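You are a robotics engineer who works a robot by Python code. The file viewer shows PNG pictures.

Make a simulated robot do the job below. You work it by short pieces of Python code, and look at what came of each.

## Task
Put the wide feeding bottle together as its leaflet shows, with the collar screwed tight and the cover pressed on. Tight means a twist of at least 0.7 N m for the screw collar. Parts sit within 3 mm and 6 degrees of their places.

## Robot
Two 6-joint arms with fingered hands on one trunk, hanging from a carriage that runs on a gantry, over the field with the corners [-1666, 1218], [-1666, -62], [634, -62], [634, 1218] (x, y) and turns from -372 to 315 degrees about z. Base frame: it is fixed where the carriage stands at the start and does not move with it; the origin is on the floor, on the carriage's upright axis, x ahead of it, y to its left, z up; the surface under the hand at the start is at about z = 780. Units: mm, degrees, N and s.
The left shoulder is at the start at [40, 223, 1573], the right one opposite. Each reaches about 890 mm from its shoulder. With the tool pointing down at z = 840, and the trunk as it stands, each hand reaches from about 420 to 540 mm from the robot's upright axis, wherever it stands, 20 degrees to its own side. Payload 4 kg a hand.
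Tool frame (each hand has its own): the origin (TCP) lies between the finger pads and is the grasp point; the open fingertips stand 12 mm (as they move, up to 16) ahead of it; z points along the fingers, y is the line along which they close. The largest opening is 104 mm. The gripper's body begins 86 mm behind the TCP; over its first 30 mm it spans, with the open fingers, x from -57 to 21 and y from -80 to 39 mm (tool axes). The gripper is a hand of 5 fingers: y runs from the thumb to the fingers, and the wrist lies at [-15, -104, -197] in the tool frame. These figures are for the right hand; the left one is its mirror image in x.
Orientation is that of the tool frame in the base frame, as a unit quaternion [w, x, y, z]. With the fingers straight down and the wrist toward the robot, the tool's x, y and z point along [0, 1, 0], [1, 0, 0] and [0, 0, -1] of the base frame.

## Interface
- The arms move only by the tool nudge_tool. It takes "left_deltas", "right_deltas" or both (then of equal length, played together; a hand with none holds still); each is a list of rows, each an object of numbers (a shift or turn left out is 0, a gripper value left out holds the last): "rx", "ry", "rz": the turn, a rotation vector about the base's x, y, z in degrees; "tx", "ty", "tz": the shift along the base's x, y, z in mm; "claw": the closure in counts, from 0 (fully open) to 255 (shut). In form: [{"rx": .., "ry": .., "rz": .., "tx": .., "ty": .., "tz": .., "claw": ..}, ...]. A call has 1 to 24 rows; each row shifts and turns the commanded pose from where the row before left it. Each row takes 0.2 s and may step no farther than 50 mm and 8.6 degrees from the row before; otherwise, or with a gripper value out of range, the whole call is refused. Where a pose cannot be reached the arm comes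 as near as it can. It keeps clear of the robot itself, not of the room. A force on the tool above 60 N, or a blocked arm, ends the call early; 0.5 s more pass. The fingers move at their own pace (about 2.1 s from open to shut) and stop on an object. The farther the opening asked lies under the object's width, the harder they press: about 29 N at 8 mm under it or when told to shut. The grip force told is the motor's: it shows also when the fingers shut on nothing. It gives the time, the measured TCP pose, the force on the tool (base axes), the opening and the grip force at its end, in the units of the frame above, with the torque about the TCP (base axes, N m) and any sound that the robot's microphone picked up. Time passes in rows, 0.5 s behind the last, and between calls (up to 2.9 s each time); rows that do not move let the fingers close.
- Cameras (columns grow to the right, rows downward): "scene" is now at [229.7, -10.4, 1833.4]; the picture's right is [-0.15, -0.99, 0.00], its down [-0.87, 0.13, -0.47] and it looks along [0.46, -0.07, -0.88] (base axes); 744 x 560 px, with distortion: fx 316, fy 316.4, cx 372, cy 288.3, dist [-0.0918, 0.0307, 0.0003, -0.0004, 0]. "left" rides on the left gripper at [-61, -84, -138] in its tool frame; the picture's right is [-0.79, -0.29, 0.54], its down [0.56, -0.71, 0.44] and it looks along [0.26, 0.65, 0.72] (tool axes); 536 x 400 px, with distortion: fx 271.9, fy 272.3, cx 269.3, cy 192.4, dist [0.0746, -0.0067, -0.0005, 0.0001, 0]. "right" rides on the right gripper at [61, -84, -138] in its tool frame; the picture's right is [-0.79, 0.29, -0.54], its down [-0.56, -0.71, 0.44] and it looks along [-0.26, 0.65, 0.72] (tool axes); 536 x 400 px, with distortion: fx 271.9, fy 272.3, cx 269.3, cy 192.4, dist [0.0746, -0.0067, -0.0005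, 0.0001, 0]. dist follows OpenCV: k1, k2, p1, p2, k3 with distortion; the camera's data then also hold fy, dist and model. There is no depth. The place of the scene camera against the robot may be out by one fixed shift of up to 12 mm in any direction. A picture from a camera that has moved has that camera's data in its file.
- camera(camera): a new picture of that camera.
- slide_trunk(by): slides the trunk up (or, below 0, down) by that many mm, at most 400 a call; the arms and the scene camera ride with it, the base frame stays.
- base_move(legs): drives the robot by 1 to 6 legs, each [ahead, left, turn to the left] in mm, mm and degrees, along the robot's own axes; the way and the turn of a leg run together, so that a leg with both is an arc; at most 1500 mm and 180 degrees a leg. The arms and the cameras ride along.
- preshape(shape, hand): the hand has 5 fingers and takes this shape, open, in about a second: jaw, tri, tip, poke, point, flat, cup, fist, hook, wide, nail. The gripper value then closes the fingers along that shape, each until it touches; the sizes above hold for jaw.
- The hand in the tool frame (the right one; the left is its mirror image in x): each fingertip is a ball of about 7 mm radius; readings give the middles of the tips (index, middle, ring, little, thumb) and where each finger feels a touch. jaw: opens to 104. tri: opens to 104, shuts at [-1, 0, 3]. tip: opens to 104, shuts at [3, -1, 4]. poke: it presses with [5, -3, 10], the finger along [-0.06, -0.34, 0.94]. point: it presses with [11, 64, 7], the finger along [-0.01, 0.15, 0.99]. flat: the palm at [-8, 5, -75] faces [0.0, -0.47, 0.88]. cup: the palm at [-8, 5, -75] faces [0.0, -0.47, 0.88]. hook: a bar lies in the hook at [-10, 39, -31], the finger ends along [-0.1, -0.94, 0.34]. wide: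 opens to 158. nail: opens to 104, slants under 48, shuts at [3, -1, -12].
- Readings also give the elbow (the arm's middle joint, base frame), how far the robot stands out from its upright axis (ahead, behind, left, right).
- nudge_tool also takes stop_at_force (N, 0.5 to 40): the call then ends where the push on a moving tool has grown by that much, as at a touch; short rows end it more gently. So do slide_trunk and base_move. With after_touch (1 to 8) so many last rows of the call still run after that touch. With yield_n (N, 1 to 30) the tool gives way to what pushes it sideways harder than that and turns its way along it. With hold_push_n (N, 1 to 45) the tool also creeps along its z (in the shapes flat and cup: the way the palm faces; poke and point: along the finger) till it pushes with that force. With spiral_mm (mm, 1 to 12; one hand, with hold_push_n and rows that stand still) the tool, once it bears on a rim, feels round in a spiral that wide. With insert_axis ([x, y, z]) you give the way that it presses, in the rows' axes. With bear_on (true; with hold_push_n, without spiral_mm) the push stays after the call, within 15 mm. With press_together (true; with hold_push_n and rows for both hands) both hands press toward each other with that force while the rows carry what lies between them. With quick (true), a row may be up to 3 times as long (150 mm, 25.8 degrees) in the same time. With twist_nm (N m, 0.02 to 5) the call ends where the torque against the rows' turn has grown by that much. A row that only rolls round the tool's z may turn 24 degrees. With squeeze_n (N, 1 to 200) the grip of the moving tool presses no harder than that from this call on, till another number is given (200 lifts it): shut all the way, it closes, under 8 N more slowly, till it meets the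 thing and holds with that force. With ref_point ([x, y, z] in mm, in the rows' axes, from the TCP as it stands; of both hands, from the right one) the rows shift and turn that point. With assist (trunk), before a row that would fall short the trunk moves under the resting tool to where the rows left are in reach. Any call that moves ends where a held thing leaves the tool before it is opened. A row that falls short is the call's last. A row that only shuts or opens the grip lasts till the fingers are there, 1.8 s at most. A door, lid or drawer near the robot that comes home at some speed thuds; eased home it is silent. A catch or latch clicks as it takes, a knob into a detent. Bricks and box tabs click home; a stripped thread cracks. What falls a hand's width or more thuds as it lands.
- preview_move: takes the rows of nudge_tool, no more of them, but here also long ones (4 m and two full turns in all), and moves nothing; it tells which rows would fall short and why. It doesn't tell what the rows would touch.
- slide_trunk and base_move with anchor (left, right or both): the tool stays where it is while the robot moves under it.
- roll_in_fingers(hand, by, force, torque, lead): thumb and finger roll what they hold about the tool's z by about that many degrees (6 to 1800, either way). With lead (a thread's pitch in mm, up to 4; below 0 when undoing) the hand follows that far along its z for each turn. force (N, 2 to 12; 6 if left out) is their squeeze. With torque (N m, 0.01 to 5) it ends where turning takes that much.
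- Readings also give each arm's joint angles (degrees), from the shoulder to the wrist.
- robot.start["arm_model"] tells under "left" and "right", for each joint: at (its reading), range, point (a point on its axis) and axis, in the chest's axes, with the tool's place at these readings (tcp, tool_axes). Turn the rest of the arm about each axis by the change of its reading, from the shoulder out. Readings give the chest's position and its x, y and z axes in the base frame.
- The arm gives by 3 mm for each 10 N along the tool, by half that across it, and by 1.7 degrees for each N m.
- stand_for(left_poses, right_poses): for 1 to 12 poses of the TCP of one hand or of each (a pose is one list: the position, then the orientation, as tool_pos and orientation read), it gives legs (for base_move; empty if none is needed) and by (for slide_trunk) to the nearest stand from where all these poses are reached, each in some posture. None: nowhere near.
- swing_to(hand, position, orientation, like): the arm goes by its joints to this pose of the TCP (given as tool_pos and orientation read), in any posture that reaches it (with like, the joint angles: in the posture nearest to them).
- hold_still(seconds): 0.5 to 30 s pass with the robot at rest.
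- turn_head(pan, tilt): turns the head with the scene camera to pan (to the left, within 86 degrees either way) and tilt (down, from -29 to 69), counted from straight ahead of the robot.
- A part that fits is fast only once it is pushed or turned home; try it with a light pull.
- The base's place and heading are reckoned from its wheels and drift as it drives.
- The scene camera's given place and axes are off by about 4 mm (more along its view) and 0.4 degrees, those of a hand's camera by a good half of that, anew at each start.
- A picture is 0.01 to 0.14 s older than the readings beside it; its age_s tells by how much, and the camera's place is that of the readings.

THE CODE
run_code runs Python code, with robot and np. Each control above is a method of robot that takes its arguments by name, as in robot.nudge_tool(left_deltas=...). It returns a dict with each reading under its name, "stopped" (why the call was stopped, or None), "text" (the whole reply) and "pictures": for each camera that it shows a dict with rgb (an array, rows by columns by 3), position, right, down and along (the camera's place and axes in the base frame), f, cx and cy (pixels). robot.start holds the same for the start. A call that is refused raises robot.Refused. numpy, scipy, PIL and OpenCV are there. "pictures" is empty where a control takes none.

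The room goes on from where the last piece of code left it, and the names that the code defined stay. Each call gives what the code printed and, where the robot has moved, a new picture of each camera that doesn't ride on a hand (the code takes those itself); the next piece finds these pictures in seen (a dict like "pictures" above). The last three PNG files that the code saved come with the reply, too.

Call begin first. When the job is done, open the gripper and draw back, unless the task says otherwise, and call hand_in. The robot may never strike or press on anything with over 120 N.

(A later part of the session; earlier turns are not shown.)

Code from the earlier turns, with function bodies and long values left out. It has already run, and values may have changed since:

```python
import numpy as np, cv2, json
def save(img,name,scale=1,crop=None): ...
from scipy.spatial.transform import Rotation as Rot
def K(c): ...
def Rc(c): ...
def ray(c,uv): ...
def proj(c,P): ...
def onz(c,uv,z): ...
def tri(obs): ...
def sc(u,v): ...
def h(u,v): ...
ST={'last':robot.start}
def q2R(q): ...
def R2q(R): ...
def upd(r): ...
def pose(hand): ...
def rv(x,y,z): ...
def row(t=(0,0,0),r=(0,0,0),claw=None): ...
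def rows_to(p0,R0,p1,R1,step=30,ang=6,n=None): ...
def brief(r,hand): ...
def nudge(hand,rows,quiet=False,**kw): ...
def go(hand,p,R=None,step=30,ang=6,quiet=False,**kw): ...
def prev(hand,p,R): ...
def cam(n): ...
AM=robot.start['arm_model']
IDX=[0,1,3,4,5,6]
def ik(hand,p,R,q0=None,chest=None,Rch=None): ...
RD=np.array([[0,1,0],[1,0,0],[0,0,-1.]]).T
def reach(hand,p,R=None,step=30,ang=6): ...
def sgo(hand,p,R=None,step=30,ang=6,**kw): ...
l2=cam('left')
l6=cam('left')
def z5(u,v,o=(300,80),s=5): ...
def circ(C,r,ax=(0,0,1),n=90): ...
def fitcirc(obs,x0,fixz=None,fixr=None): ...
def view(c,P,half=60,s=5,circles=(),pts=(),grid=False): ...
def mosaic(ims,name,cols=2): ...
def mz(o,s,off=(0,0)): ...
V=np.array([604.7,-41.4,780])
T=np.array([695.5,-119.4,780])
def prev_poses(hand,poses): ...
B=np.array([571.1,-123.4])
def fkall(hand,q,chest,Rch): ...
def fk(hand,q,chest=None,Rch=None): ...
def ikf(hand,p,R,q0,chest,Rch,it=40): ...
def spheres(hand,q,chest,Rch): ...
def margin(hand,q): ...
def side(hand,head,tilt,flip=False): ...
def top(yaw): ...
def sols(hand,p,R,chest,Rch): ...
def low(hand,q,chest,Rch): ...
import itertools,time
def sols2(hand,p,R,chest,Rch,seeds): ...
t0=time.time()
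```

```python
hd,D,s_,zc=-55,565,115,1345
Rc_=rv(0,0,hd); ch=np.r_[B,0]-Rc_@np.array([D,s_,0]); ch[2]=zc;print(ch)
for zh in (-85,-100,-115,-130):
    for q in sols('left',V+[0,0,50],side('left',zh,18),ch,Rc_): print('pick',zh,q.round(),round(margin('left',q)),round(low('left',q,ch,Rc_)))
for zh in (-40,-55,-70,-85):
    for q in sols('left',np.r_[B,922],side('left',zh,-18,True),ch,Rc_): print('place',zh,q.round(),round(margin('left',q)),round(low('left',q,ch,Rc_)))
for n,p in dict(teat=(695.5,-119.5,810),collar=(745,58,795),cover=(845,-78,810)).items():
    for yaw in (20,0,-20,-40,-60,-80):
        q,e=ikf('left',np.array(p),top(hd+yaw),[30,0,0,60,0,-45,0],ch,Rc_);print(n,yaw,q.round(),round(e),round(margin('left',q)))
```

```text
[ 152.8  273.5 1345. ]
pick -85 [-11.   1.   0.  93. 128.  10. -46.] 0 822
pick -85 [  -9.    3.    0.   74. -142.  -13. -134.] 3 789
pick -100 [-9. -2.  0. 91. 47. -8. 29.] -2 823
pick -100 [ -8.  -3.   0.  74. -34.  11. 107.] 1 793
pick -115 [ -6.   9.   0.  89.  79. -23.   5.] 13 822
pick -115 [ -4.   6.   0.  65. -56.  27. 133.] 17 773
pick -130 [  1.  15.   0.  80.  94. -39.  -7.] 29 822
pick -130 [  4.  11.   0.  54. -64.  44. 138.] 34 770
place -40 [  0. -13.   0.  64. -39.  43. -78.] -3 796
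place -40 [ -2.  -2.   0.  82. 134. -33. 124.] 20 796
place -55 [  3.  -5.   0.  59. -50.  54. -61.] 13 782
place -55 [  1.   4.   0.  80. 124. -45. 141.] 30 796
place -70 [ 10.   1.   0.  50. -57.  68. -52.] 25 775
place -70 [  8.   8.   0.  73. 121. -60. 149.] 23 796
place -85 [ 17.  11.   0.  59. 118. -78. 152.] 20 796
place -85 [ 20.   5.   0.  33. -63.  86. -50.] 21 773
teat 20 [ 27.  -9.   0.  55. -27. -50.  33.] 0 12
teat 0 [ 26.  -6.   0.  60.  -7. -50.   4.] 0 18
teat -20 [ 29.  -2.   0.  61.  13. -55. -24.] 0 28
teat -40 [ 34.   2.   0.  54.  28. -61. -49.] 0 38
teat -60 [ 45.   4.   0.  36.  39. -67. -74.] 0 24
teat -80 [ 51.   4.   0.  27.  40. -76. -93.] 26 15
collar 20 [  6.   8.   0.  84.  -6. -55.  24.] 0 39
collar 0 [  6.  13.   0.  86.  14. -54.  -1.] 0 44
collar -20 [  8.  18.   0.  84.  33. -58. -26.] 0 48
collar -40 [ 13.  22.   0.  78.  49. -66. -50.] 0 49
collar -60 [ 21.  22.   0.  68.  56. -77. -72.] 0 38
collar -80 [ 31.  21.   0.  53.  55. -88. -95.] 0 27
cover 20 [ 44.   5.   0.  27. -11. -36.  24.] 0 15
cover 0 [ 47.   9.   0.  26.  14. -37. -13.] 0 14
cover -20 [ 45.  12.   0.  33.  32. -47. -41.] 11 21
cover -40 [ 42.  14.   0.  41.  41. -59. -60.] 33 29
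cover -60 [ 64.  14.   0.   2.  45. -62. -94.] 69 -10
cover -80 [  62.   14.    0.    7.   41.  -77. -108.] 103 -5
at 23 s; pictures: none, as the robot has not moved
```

```python
def chest(): return np.array(ST['last']['chest position']),np.array(ST['last']['chest axes']).T
c0,R0=chest();h0=np.degrees(np.arctan2(R0[1,0],R0[0,0]))
d=R0.T@(ch-c0);print(d,h0)
r=upd(robot.base_move(legs=[[float(d[0]),float(d[1]),0],[0,0,float(hd-h0)]]));print(r['stopped'],r['robot x, y, heading'],r['chest position'],r['chest axes']);brief(r,'left')
sgo('left',[700,0,1010],top(-70))
r=upd(robot.slide_trunk(by=float(zc-r['chest position'][2]),anchor='left'));print(r['text'])
```

```text
[ -61.6   39.8 -229. ] -44.57055304084367
None [152.5, 273.4, -55.1] [152.7, 272.9, 1573.1] [[0.5733, -0.8194, 0.0], [0.8194, 0.5733, 0.0], [0.0, 0.0, 1.0]]
left t 24.6 pos [ 675.4   63.7 1000.6] y [0.564, -0.826, 0.006] z [0.007, -0.002, -1.0] F [-0.5, -0.1, 0.4] T [0.02, 0.0, 0.0] open 103.7 gf 0.0 J [-2.2, 6.0, 0.0, 91.8, 6.3, -52.2, -0.6] STOP: None
left t 25.6 pos [ 700.6    0.7 1009.5] y [0.341, -0.94, -0.003] z [-0.006, 0.001, -1.0] F [-0.4, -0.4, -0.2] T [0.02, 0.01, -0.01] open 103.7 gf 0.1 J [10.8, 6.7, 0.0, 80.5, 18.4, -56.3, -19.6] STOP: None
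t: 29.5
left_tool_pos: [700.8, 0.0, 1009.0]
left_orientation: [0.0, 0.985, 0.174, -0.003]
left_force: [0.9, 0.4, -0.1]
left_ft_torque: [-0.01, 0.03, -0.03]
left_opening: 103.7
left_finger_force: 0.1
left_shape: jaw
left_fingertips: [[-11.3, 58.1, 2.2], [10.1, 58.4, 4.1], [30.8, 59.3, -0.1], [55.1, 54.7, -17.8], [0.7, -59.5, 2.2]]
left_joint angles: [18.8, 11.1, 0.0, 112.1, 19.8, -93.8, -7.1]
left_elbow: [491.0, 293.2, 1035.5]
right_tool_pos: [187.8, -301.1, 1004.0]
right_orientation: [0.001, 0.954, 0.3, -0.001]
right_force: [0.8, 0.1, -0.6]
right_ft_torque: [0.0, 0.03, 0.01]
right_opening: 104.1
right_finger_force: 0.0
right_shape: jaw
right_fingertips: [[11.3, 58.0, 3.0], [-9.2, 59.3, 4.2], [-30.8, 58.5, -0.5], [-55.2, 54.6, -17.8], [0.2, -58.8, 1.6]]
right_joint angles: [10.5, 8.0, 0.0, 121.4, 7.1, -94.6, 4.1]
right_elbow: [9.7, 8.9, 1015.8]
trunk travel left (down, up): [-518.0, 282.0]
robot x, y, heading: [152.5, 273.4, -55.1]
stands out: [616.0, 94.0, 376.0, 362.0]
chest position: [152.8, 273.0, 1345.8]
chest axes: [[0.573, -0.8195, 0.0001], [0.8195, 0.573, 0.0], [-0.0001, 0.0001, 1.0]]
head pan, tilt: [-8.5, 62.0]
at 30 s; pictures: scene
```

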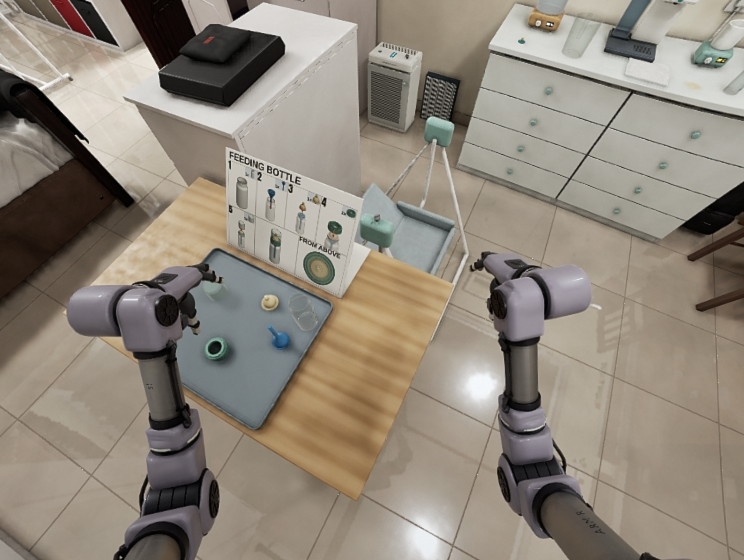

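```python
a1=cam('left')
r=upd(robot.preshape(shape='tip',hand='left'))
r=upd(robot.hold_still(seconds=1))
def tips(hand):
    p,R=pose(hand);return np.array(ST['last'][hand+'_fingertips'])@R.T+p
def sphcirc(c,P,rad=7): return (P,rad,P-c['position'])
ims=[]
for cl in (100,180,215,255):
    r=nudge('left',[row(claw=cl),row(),row()],True);print(cl,r['left_opening'],r['left_fingertips'],r['left_finger_force'])
    c=cam('left');tp=tips('left')
    ims.append(view(c,pose('left')[0],80,4,[sphcirc(c,tp[0]),sphcirc(c,tp[4])]))
mosaic(ims,'m.png')
a2=c;save(c['rgb'],'l.png',2)
```

```text
100 63.7 [[-8.7, 37.9, 4.0], [9.5, -4.5, -47.0], [25.5, -6.8, -55.0], [41.8, -10.5, -62.2], [0.1, -40.0, 3.6]] 0.0
180 30.0 [[-6.6, 22.5, 3.1], [9.5, -4.5, -47.0], [25.5, -6.8, -55.0], [41.8, -10.5, -62.2], [-0.1, -23.0, 2.8]] 0.1
215 16.1 [[-7.3, 14.3, 3.8], [9.5, -4.5, -47.0], [25.5, -6.8, -55.0], [41.8, -10.5, -62.2], [0.0, -15.3, 3.2]] 0.1
255 0.0 [[-4.2, -13.0, -4.9], [10.4, -1.3, -51.7], [26.6, -6.9, -61.1], [42.5, -9.5, -65.8], [3.9, 10.0, -3.8]] 28.7
at 38 s; pictures: scene, m.png, l.png
```

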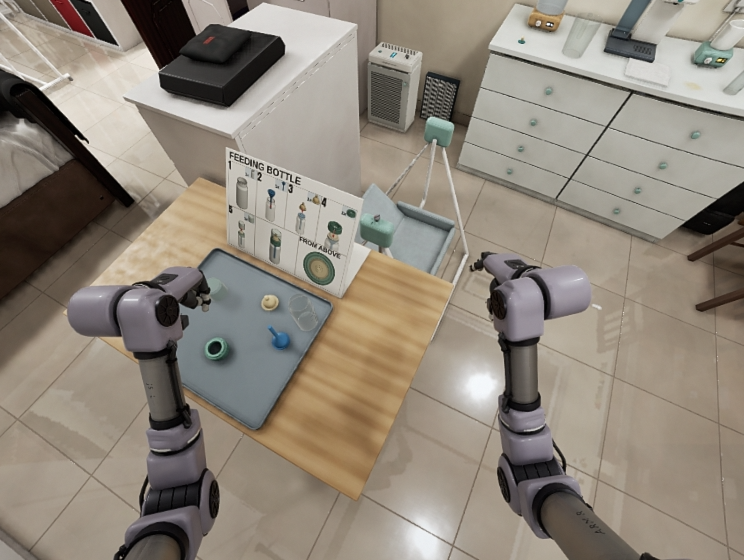

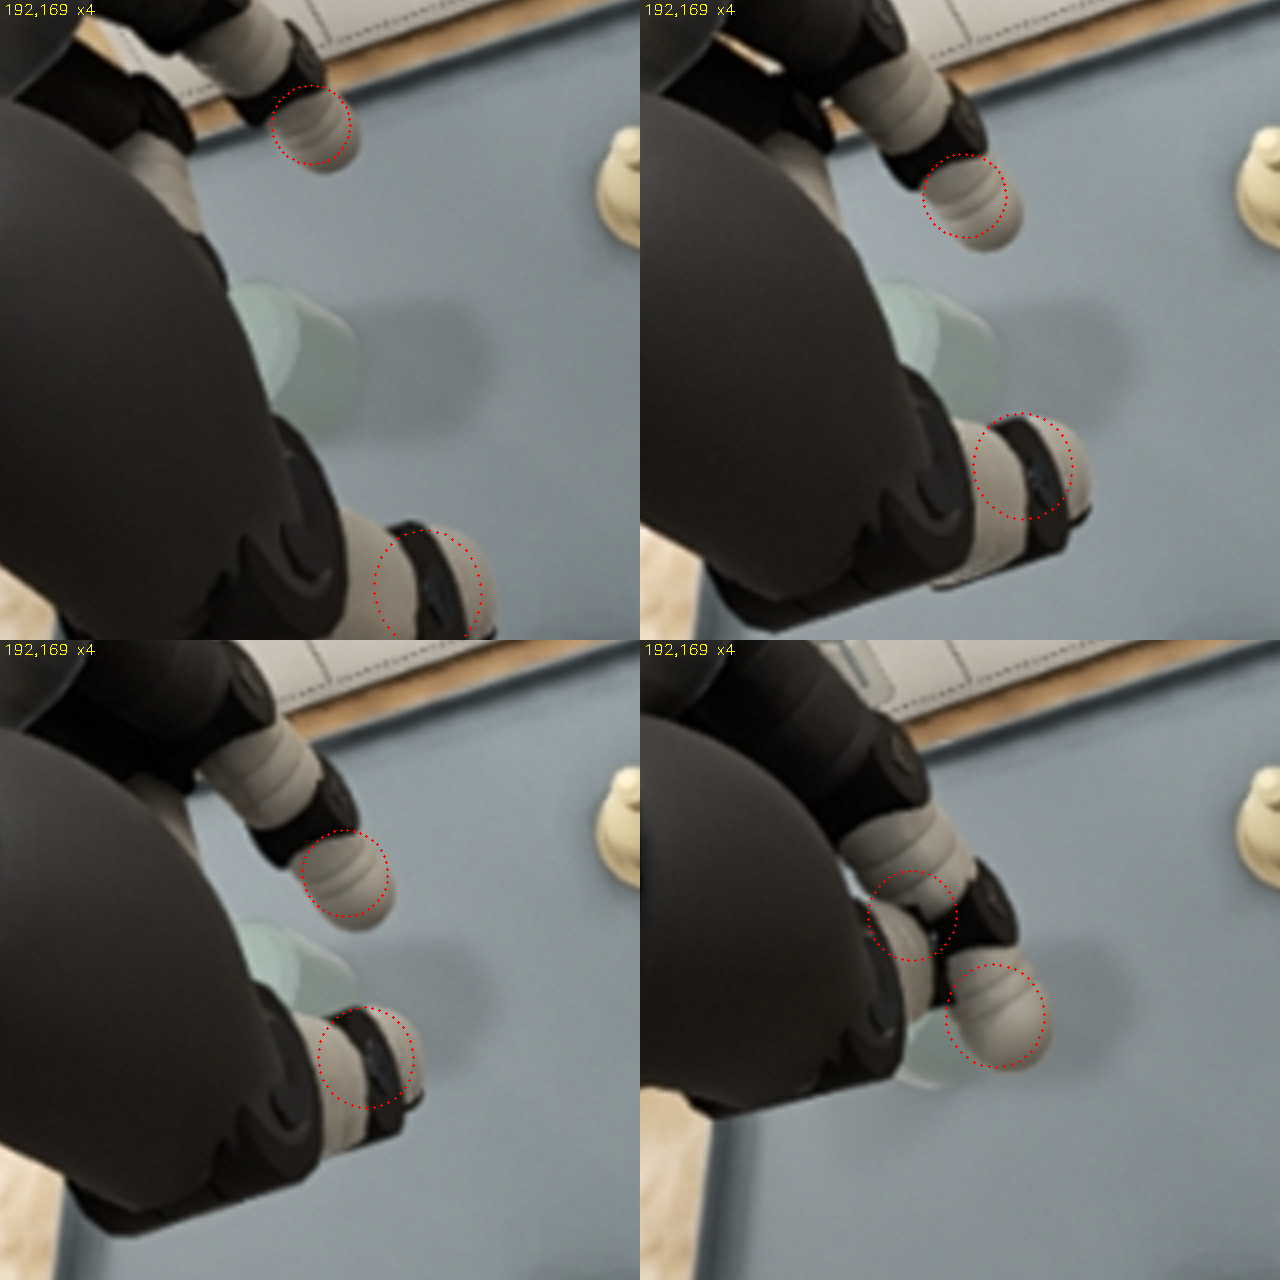

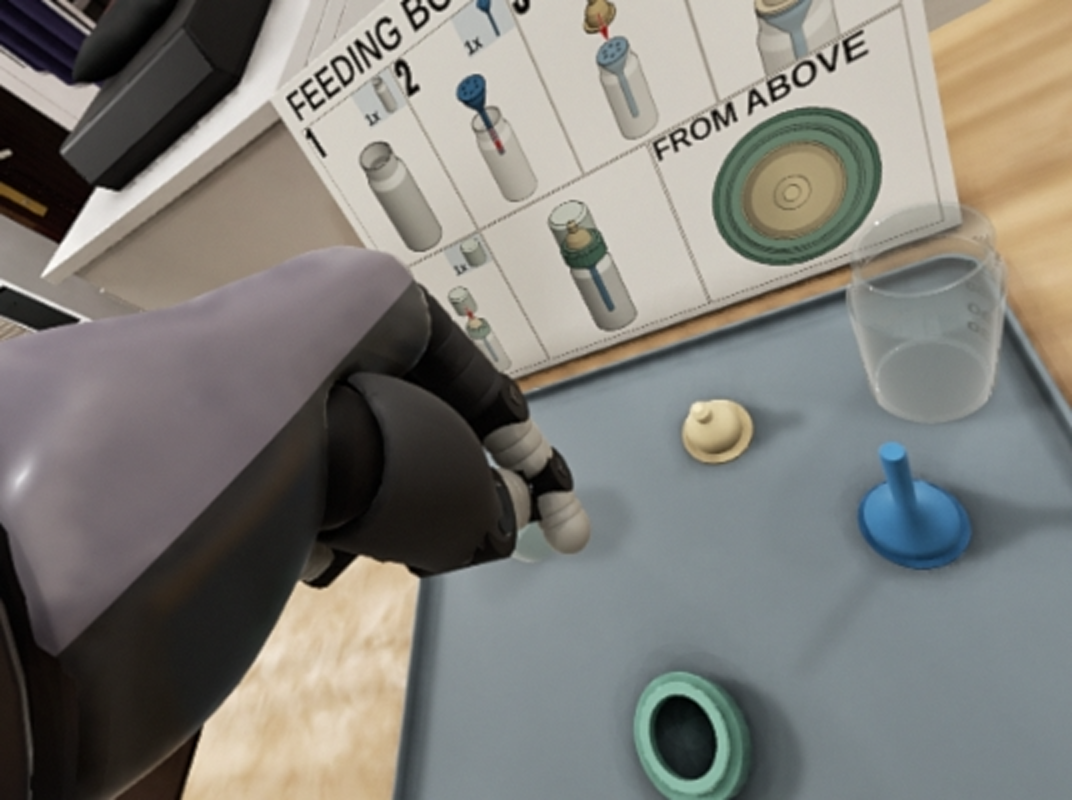

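```python
r=nudge('left',[row(claw=0),row(),row()],True)
r=upd(robot.preshape(shape='tri',hand='left'))
for cl in (100,140,180,215,228):
    r=nudge('left',[row(claw=cl),row(),row()],True);print(cl,r['left_opening'],r['left_fingertips'],r['left_finger_force'])
sgo('left',[800,20,940],top(-50))
a3=cam('left');save(a3['rgb'],'l3.png',2)
sgo('left',[760,120,930],top(-40))
a4=cam('left');save(a4['rgb'],'l4.png',2)
cs=[(V+[0,0,1],24.6),(V+[0,0,109.6],4.5),(np.r_[B,907.4],24.4),(np.r_[B,781],29.4),(T+[0,0,3],24.6)]
mosaic([view(a2,[600,-90,850],110,5,cs)],'m.png',1)
```

```text
100 62.0 [[-8.6, 39.7, 4.1], [9.7, 37.5, 3.6], [26.2, -6.8, -55.7], [41.8, -10.4, -62.4], [0.3, -38.4, 2.0]] 0.0
140 45.7 [[-8.0, 30.3, 4.5], [9.7, 30.9, 4.1], [26.2, -6.8, -55.7], [41.8, -10.4, -62.4], [0.0, -31.3, 2.9]] 0.0
180 30.3 [[-6.4, 22.6, 3.9], [9.7, 21.5, 4.8], [26.7, -7.4, -55.3], [41.8, -10.4, -62.4], [-0.3, -22.5, 3.1]] 0.0
215 15.1 [[-6.9, 14.8, 3.9], [9.4, 15.2, 3.5], [25.0, -6.8, -54.5], [41.8, -10.4, -62.4], [0.6, -16.2, 3.3]] 0.0
228 10.2 [[-6.4, 10.0, 2.9], [9.8, 7.5, 1.7], [25.8, -6.8, -58.7], [42.3, -10.4, -63.5], [-1.2, -3.0, -1.0]] 0.1
left t 53.3 pos [799.6  22.5 939.2] y [0.641, -0.767, 0.004] z [0.003, -0.003, -1.0] F [0.3, -0.5, 1.0] T [-0.04, 0.02, 0.0] open 12.3 gf 0.1 J [18.8, 17.4, 0.0, 93.3, 13.9, -74.9, 5.7] STOP: None
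left t 54.6 pos [759.9 117.8 931.2] y [0.767, -0.642, -0.004] z [-0.002, 0.004, -1.0] F [0.6, -0.5, 0.5] T [-0.03, 0.0, -0.01] open 12.3 gf 0.1 J [-0.5, 26.3, 0.0, 112.2, 12.6, -75.7, 24.6] STOP: None
at 55 s; pictures: scene, l3.png, l4.png, m.png
```

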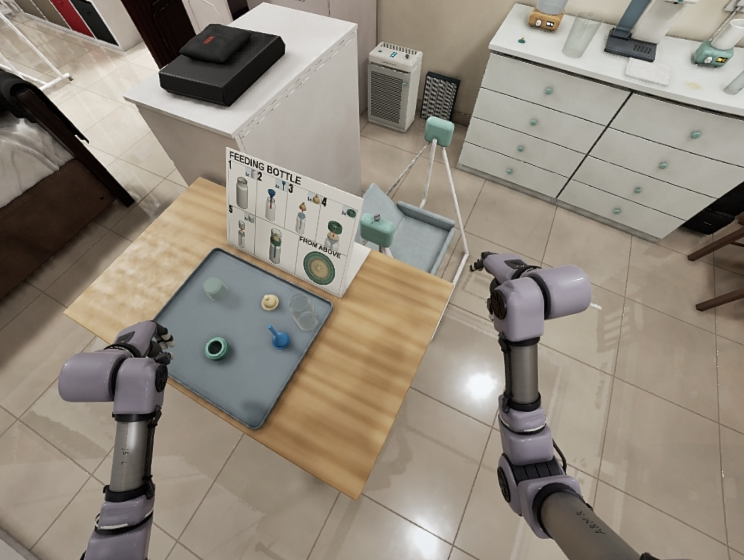

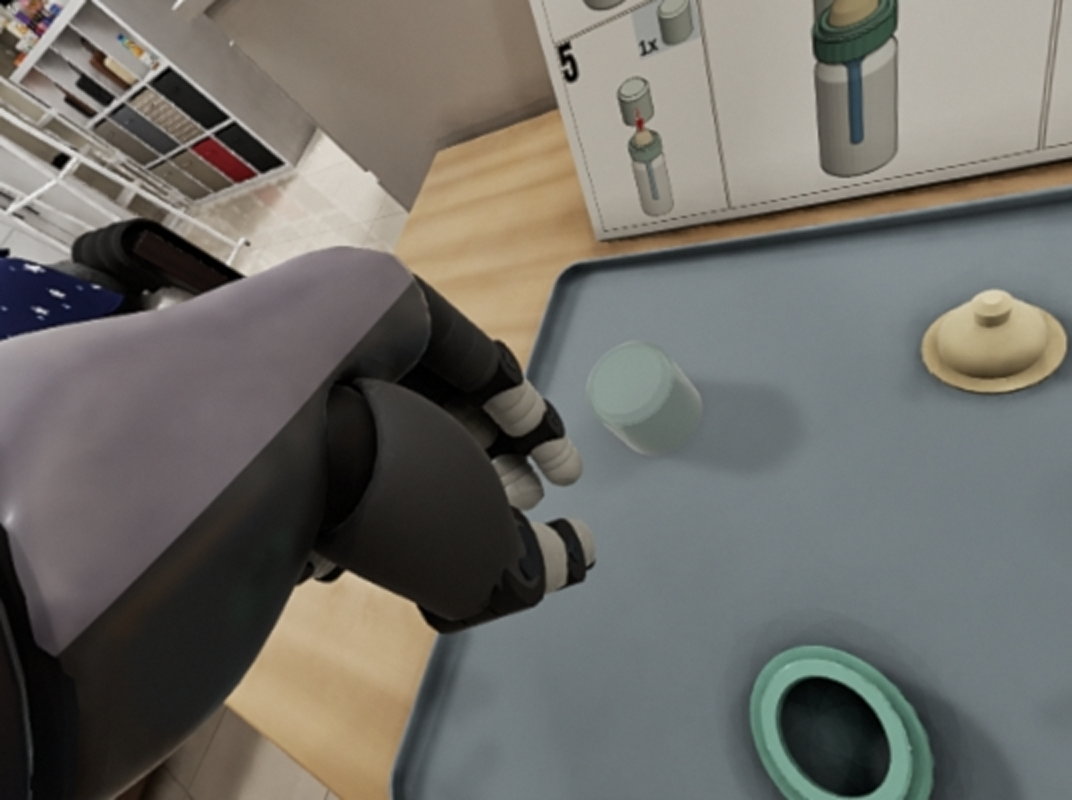

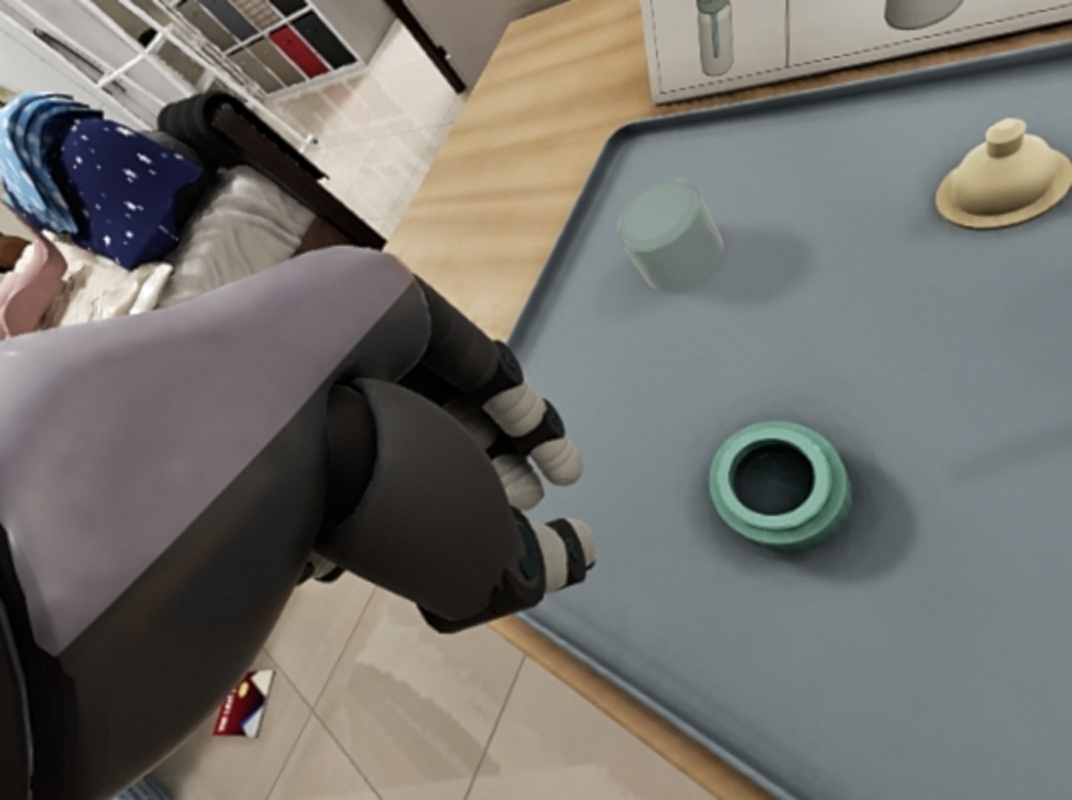

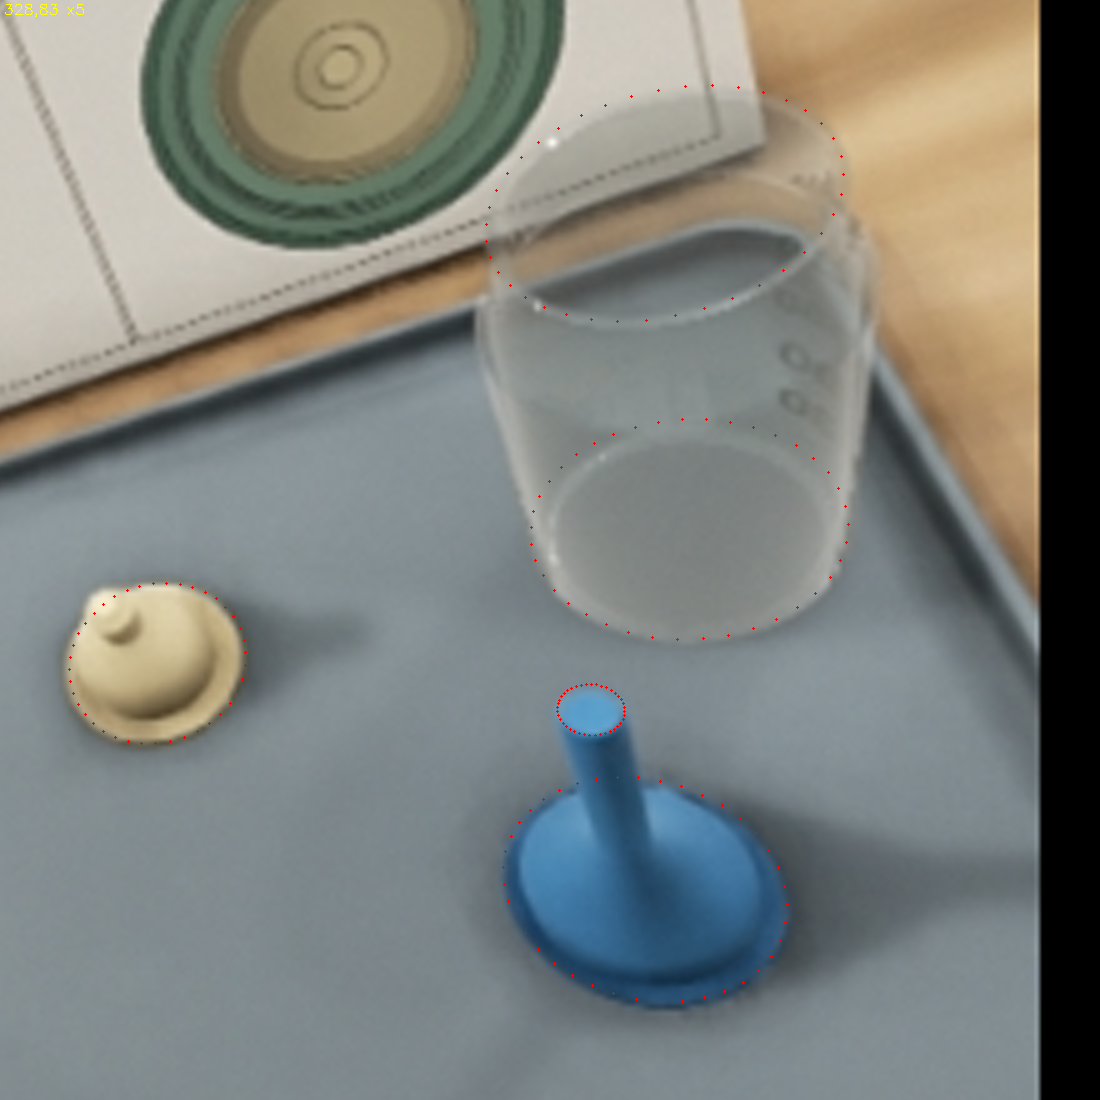

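```python
C0=np.array([738,60,795]);K0=np.array([838,-80,805])
mosaic([view(a4,C0,53,6),view(a2,C0,53,6),view(l6,C0,53,6),view(a3,C0,53,6)],'m.png')
mosaic([view(a4,K0,40,8),view(a3,K0,40,8),view(l2,K0,40,8),view(a4,T+[0,0,15],40,8)],'m2.png')
```

```text
at 55 s; pictures: m.png, m2.png
```

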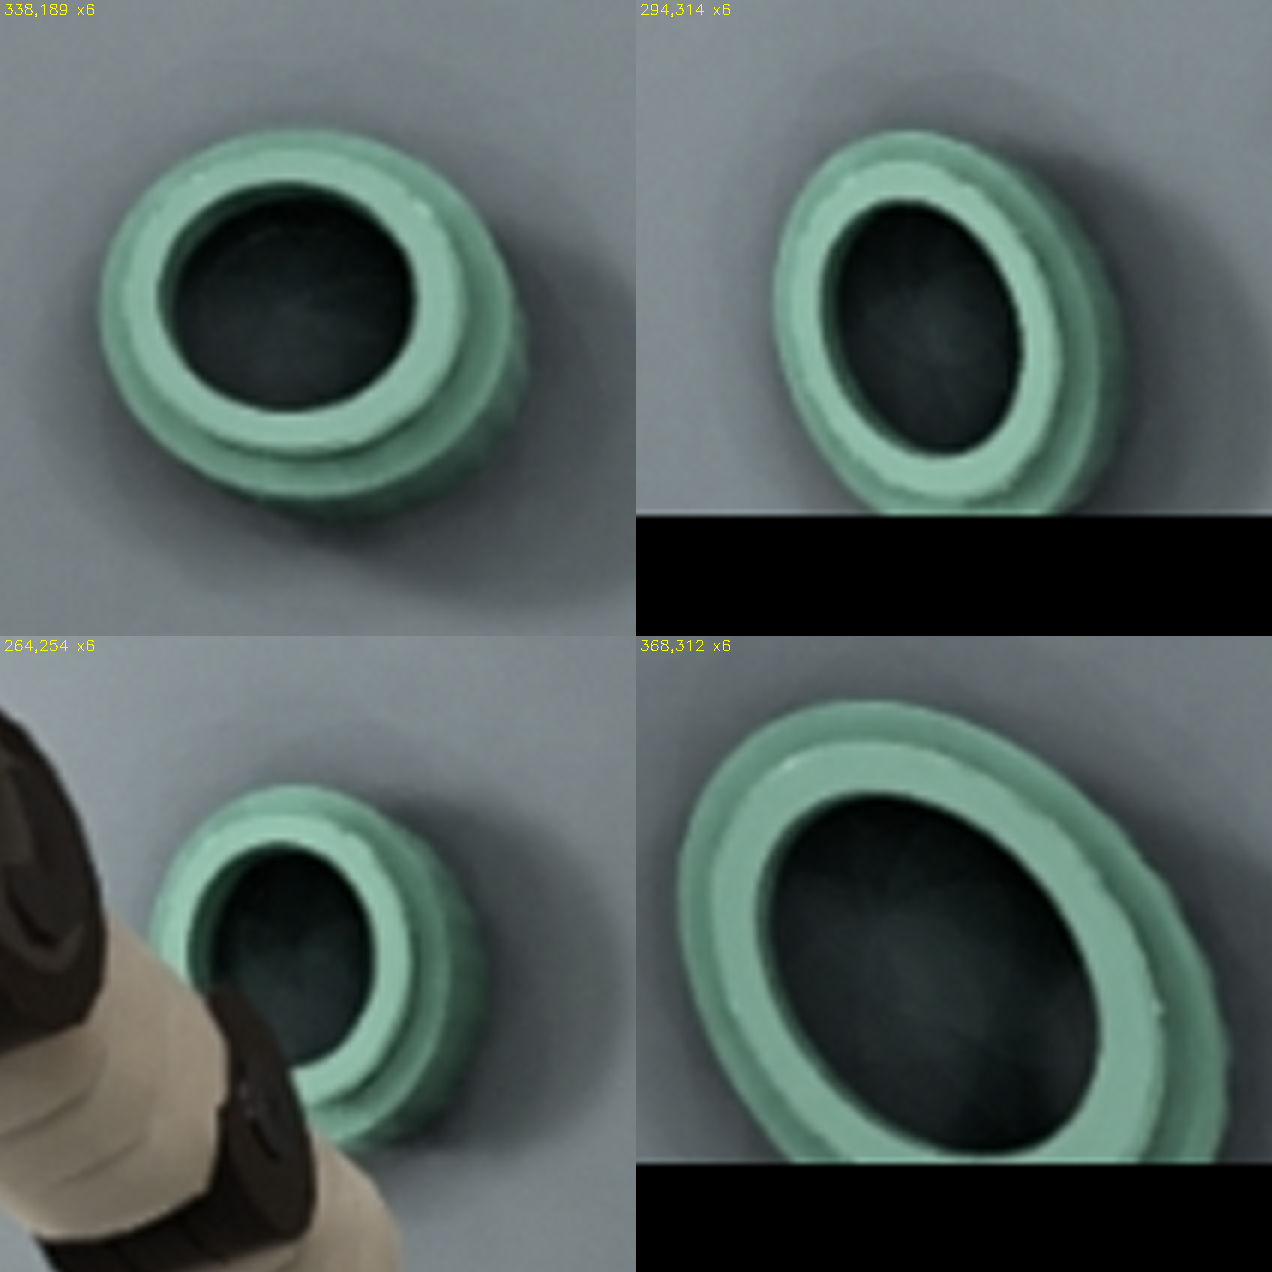

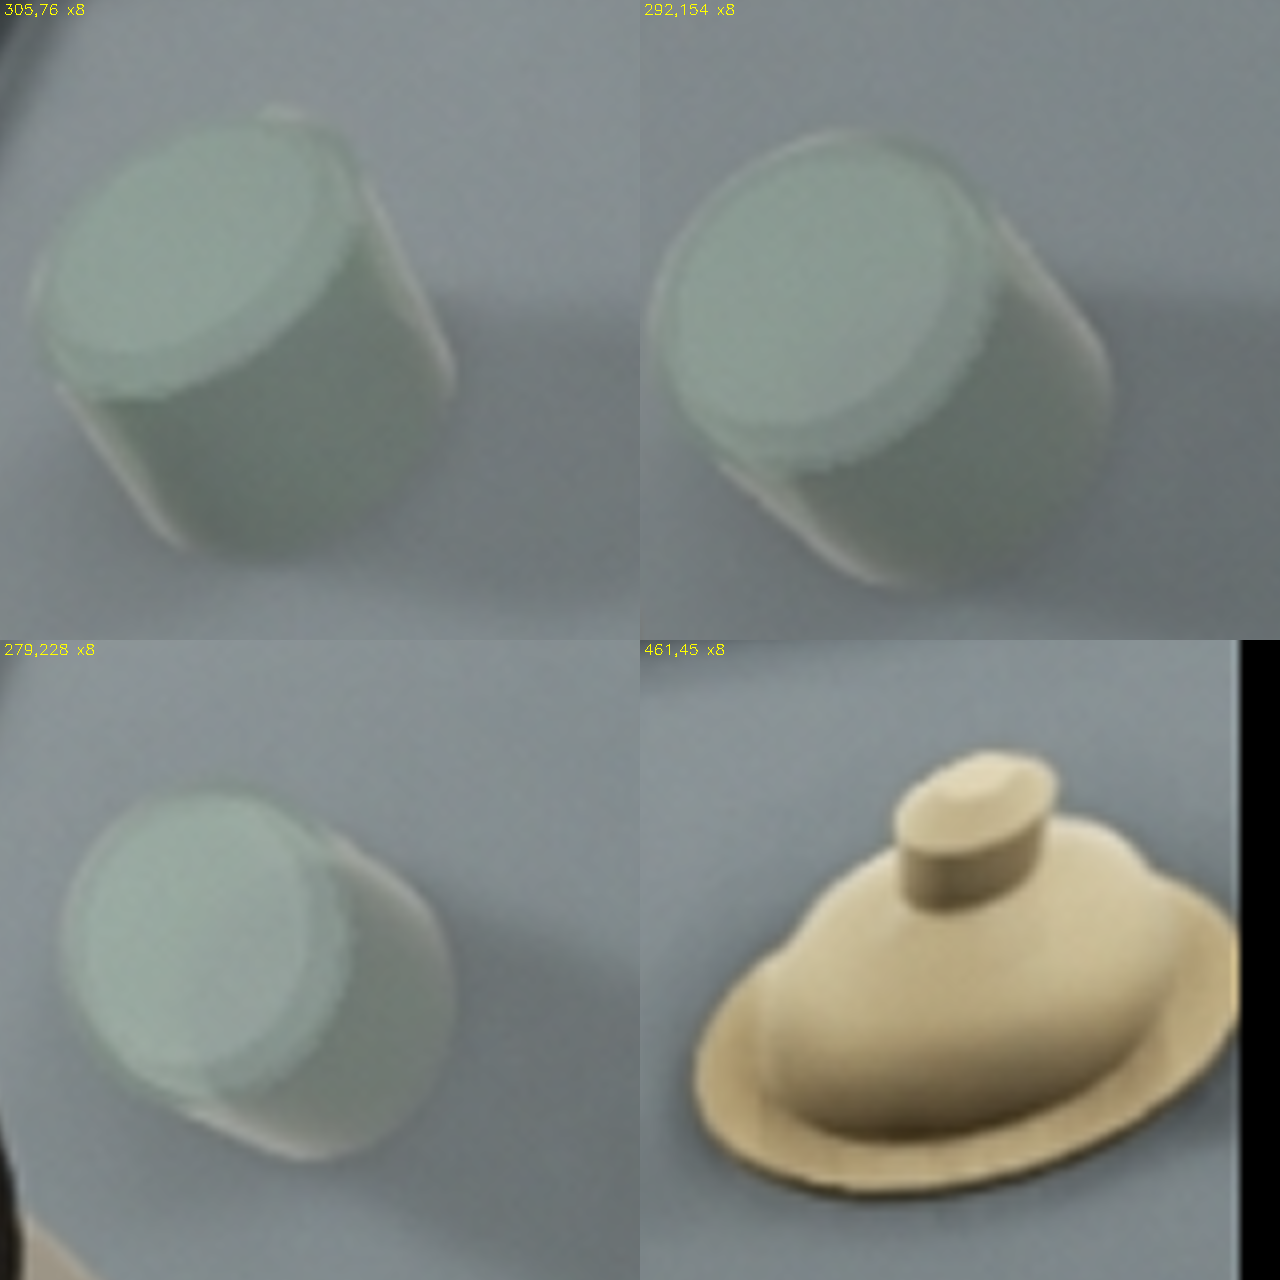

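```python
A=mz((338,189),6);Bq=mz((294,314),6,(636,0));Cq=mz((264,254),6,(0,636));Dq=mz((368,312),6,(636,636))
def P_(f,l): return [f(*p) for p in l]
hole=[(a4,P_(A,[(157,297),(195,212),(287,180),(380,215),(416,297),(380,378),(290,412),(197,380)])),
(a2,P_(Bq,[(819,300),(845,222),(900,199),(985,250),(1024,350),(1000,430),(945,457),(860,410)])),
(l6,P_(Cq,[(188,955),(215,875),(280,842),(350,880),(375,960),(350,1035),(300,1066)])),
(a3,P_(Dq,[(755,910),(790,820),(865,791),(980,830),(1070,930),(1101,1030),(1070,1120),(985,1156),(830,1085)]))]
print('hole',fitcirc(hole,[738,60,805,18]))
step=[(a4,P_(A,[(125,297),(170,190),(290,147),(410,195),(462,300),(415,405),(295,450),(175,405)])),
(a3,P_(Dq,[(712,900),(760,785),(865,740),(1010,790),(1125,930),(1162,1040)])),
(a2,P_(Bq,[(790,300),(900,160),(1058,350),(950,497)]))]
print('step',fitcirc(step,[738,60,805,23]))
sh=[(a4,P_(A,[(98,305),(150,185),(300,127),(450,185),(512,310),(460,440),(305,500),(155,440)])),
(a3,P_(Dq,[(677,900),(735,755),(865,699),(1040,760)])),
(a2,P_(Bq,[(772,300),(810,180),(905,129),(1030,200),(1098,370)]))]
print('shoulder',fitcirc(sh,[738,60,800,28]))
A=mz((305,76),8);Bq=mz((292,154),8,(640,0));Cq=mz((279,228),8,(0,640))
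ctop=[(a4,P_(A,[(50,305),(100,200),(240,122),(318,180),(270,280),(180,345),(100,355)])),
(a3,P_(Bq,[(678,310),(740,195),(850,143),(930,185),(953,260),(890,380),(770,428)])),
(l2,P_(Cq,[(78,950),(120,835),(205,795),(285,840),(305,920),(260,1030),(180,1068)]))]
print('cover top',fitcirc(ctop,[838,-80,825,20]))
csh=[(a4,P_(A,[(130,402),(250,355),(340,265),(364,200)])),(a3,P_(Bq,[(800,475),(900,440),(975,350),(995,260)])),(l2,P_(Cq,[(210,1100),(300,1050),(352,940)]))]
print('cover sh',fitcirc(csh,[838,-80,820,25]))
cb=[(a4,P_(A,[(185,550),(260,563),(370,520),(440,440),(458,370)])),(a3,P_(Bq,[(880,587),(950,585),(1050,525),(1105,440),(1112,380)])),(l2,P_(Cq,[(305,1162),(400,1120),(455,1020),(445,930)]))]
print('cover base',fitcirc(cb,[838,-80,780,25]),fitcirc(cb,[838,-80,780,25],fixz=780.5))
```

```text
hole (array([739.9,  61.1, 810.3,  18.4]), 0.68)
step (array([739.9,  60.9, 810.5,  23.7]), 0.63)
shoulder (array([739.4,  61.6, 807.4,  29.4]), 0.48)
cover top (array([850.4, -75.4, 830.3,  21.8]), 0.67)
cover sh (array([851.7, -75.3, 827.7,  28.7]), 0.73)
cover base (array([850.6, -75.2, 784.6,  29. ]), 0.51) (array([851.9, -76.2, 780.5,  28.5]), 0.67)
at 55 s; pictures: none, as the robot has not moved
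```

```python
C=np.array([739.8,61.1,780]);Kc=np.array([851,-75.4,780])
def joints(hand): return np.array(ST['last'][hand+'_joint angles'],float)
def handpts(hand,P,R):
    sx=1 if hand=='right' else -1
    pts=[(sx*x,y,z) for x in (-61,24) for y,z in ((-68,10),(74,10),(-80,-129),(40,-129))]
    return np.array(pts)@R.T+P
def jplan(hand,p,R,seed=None,step=25,ang=5.5):
    c,Rc0=chest();q0=joints(hand)
    q1,e=ikf(hand,np.array(p,float),R,q0 if seed is None else seed,c,Rc0)
    assert e<1,('ik',e,q1)
    p0,R0=pose(hand);P0,Rf0,_,_=fkall(hand,q0,c,Rc0)
    ep=p0-P0;er=Rot.from_matrix(R0@Rf0.T).as_rotvec()
    for n in range(1,200):
        ps=[];qs=[]
        for k in range(n+1):
            f=k/n;q=q0+(q1-q0)*f;P,Rt,_,_=fkall(hand,q,c,Rc0)
            ps.append((P+ep*(1-f),Rot.from_rotvec(er*(1-f)).as_matrix()@Rt));qs.append(q)
        rows=[rows_to(*ps[k],*ps[k+1],n=1)[0] for k in range(n)]
        if all(np.linalg.norm([w['tx'],w['ty'],w['tz']])<=step and np.linalg.norm([w['rx'],w['ry'],w['rz']])<=ang for w in rows):break
    print('q1',q1.round(),'n',n,'min margin',round(min(margin(hand,q) for q in qs)),'low arm',round(min(low(hand,q,c,Rc0) for q in qs)),'low hand',round(min(handpts(hand,*x)[:,2].min() for x in ps)))
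    print('tcp path',[x[0].round().tolist() for x in ps[::max(1,n//5)]])
    k=int(np.ceil(n/24));sub=ps[k::k]
    print(prev_poses(hand,sub))
    return rows
TH=12
Rp=side('left',-125,TH)
G=np.r_[V[:2],838]-Rp@np.array([1,0,1.0])
zh_=np.r_[Rp[:2,2],0];zh_/=np.linalg.norm(zh_)
sgo('left',[720,120,980])
r=nudge('left',[row(claw=150),row()],True)
rows=jplan('left',G-70*zh_+[0,0,90],Rp,[0,13,0,83,90,-34,-3])
```

```text
left t 55.7 pos [721.  121.7 981.1] y [0.765, -0.644, -0.001] z [0.001, 0.003, -1.0] F [0.8, -0.6, 0.2] T [-0.01, 0.0, -0.02] open 12.3 gf 0.1 J [-1.5, 25.3, 0.0, 124.2, 11.1, -86.4, 26.6] STOP: None
q1 [-10.  31.   0. 100. 102. -28.   8.] n 18 min margin 18 low arm 904 low hand 863
tcp path [[721.0, 122.0, 981.0], [691.0, 86.0, 947.0], [658.0, 58.0, 927.0], [632.0, 37.0, 921.0], [620.0, 22.0, 923.0], [624.0, 15.0, 928.0], [645.0, 17.0, 929.0]]
every row is in reach
at 57 s; pictures: scene
```

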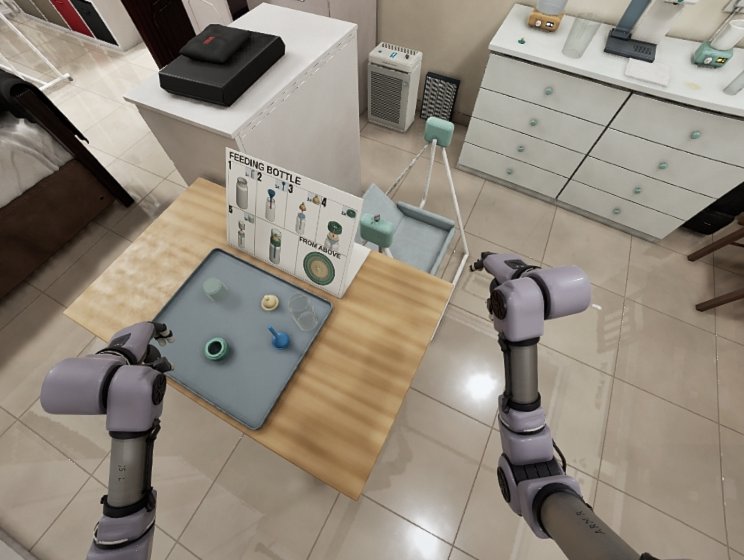

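```python
Rp=side('left',-114,TH)
G=np.r_[V[:2],838]-Rp@np.array([1,0,1.0])
zh_=np.r_[Rp[:2,2],0];zh_/=np.linalg.norm(zh_)
rows=jplan('left',G-70*zh_+[0,0,90],Rp,[0,13,0,83,90,-34,-3])
r=nudge('left',rows)
sgo('left',G-45*zh_+[0,0,35],Rp)
b1=cam('left')
cs=[(V+[0,0,1],24.6),(V+[0,0,109.6],4.5),(np.r_[B,907.4],24.4),(np.r_[B,781],29.4),(T+[0,0,3],24.6)]
mosaic([view(b1,[604,-41,860],130,4,cs)],'m.png',1)
Rh=side('right',45,12)
zr=np.r_[Rh[:2,2],0];zr/=np.linalg.norm(zr)
rowsR=jplan('right',np.r_[B,930]-130*zr,Rh,[25,-5,0,50,80,-50,-20])
```

```text
q1 [-17.  23.   0. 108.  77. -17.  27.] n 18 min margin 7 low arm 904 low hand 867
tcp path [[721.0, 122.0, 981.0], [692.0, 84.0, 953.0], [661.0, 54.0, 937.0], [636.0, 32.0, 931.0], [622.0, 18.0, 931.0], [621.0, 15.0, 933.0], [633.0, 23.0, 929.0]]
every row is in reach
left t 61.0 pos [632.8  24.  926.3] y [0.914, -0.406, -0.003] z [-0.397, -0.893, -0.212] F [0.0, -0.7, -0.5] T [-0.03, 0.02, 0.01] open 42.2 gf 0.2 J [-16.9, 22.6, 0.0, 108.5, 75.8, -17.4, 27.2] STOP: None
left t 61.8 pos [624.1  -1.1 875.4] y [0.914, -0.406, -0.0] z [-0.398, -0.896, -0.198] F [-0.1, -0.3, 0.2] T [0.04, 0.03, -0.01] open 42.2 gf 0.0 J [-11.4, 18.2, 0.0, 96.3, 95.9, -19.6, 2.5] STOP: None
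q1 [ 24.  -1.   0.  66.  78. -62.  -1.] n 17 min margin 20 low arm 904 low hand 861
tcp path [[188.0, -301.0, 1002.0], [250.0, -293.0, 965.0], [309.0, -277.0, 938.0], [364.0, -256.0, 923.0], [413.0, -236.0, 920.0], [455.0, -221.0, 925.0]]
every row is in reach
at 62 s; pictures: scene, m.png
```

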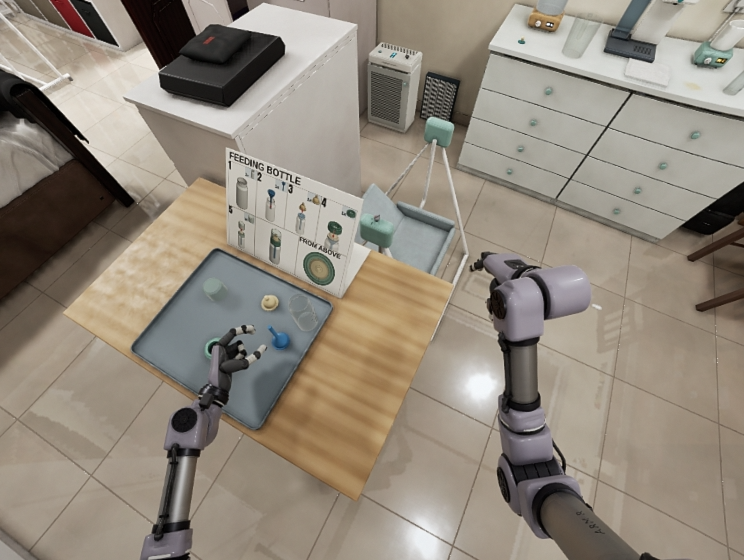

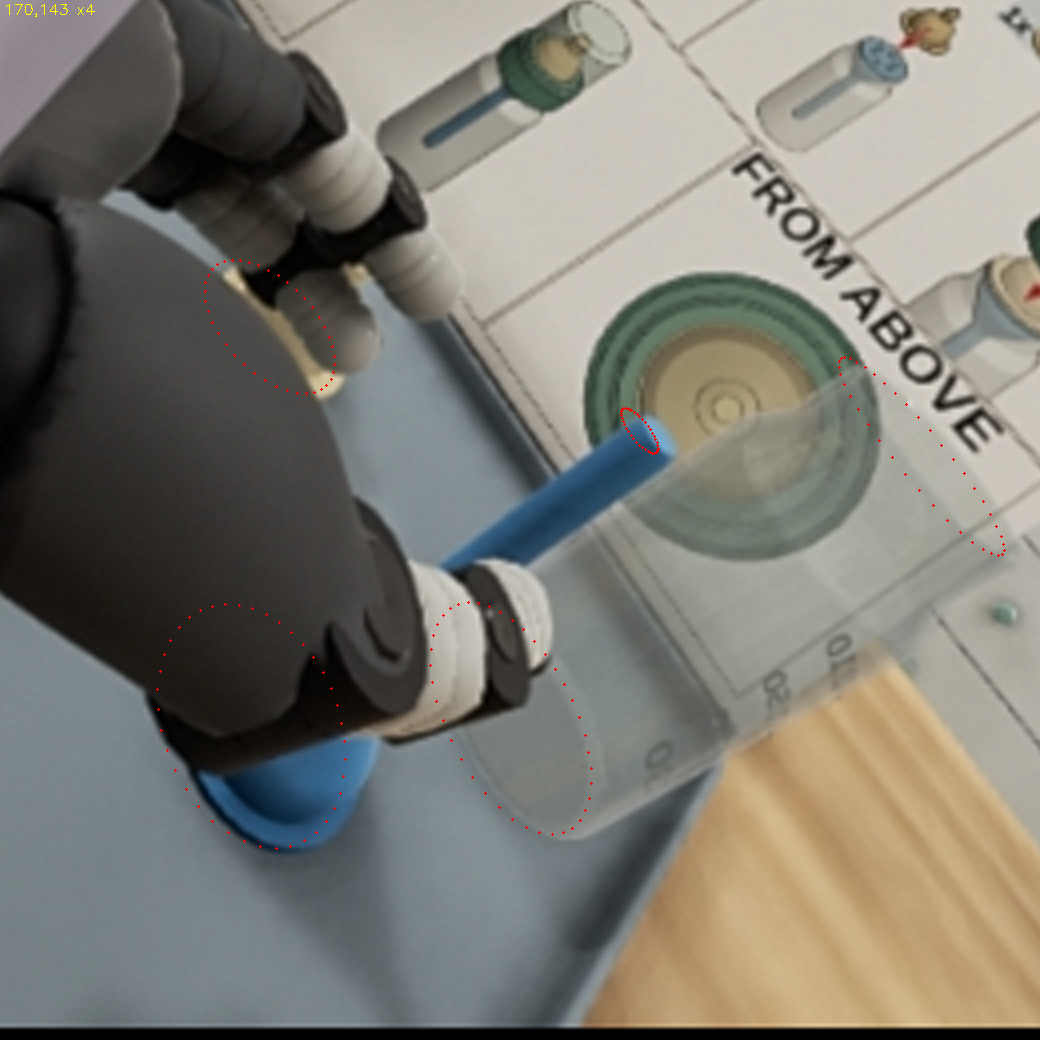

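```python
rowsR=jplan('right',np.r_[B,930]-150*zr,Rh,[25,-5,0,50,80,-50,-20])
r=nudge('right',rowsR)
SH={'left':[],'right':[]}
def snap(hand,wait=.5):
    if wait: upd(robot.hold_still(seconds=wait))
    c=cam(hand);c=dict(c);c['tool']=pose(hand);c['hand']=hand;SH[hand].append(c);return c
b2=snap('left');rr1=snap('right',0)
print(b1['position'],b2['position'],b1['age_s'])
mosaic([view(b2,[604,-41,860],130,4,cs)],'m.png',1)
mosaic([view(rr1,[590,-90,850],130,4,cs)],'m2.png',1)
save(rr1['rgb'],'r.png',2)
```

```text
q1 [ 25.   1.   0.  65.  80. -63.  -2.] n 17 min margin 20 low arm 904 low hand 861
tcp path [[188.0, -301.0, 1002.0], [249.0, -295.0, 964.0], [306.0, -279.0, 937.0], [358.0, -260.0, 922.0], [404.0, -243.0, 919.0], [443.0, -232.0, 924.0]]
every row is in reach
right t 65.7 pos [ 464.8 -228.5  931.3] y [0.706, -0.708, 0.005] z [0.694, 0.69, -0.204] F [-0.1, 0.5, -0.4] T [-0.01, 0.05, -0.01] open 104.1 gf 0.1 J [24.9, 1.0, 0.0, 65.5, 80.4, -63.2, -2.2] STOP: None
[596.4 144.1 962.6] [595.5 144.2 961. ] 0.131
at 66 s; pictures: scene, m.png, m2.png, r.png
```

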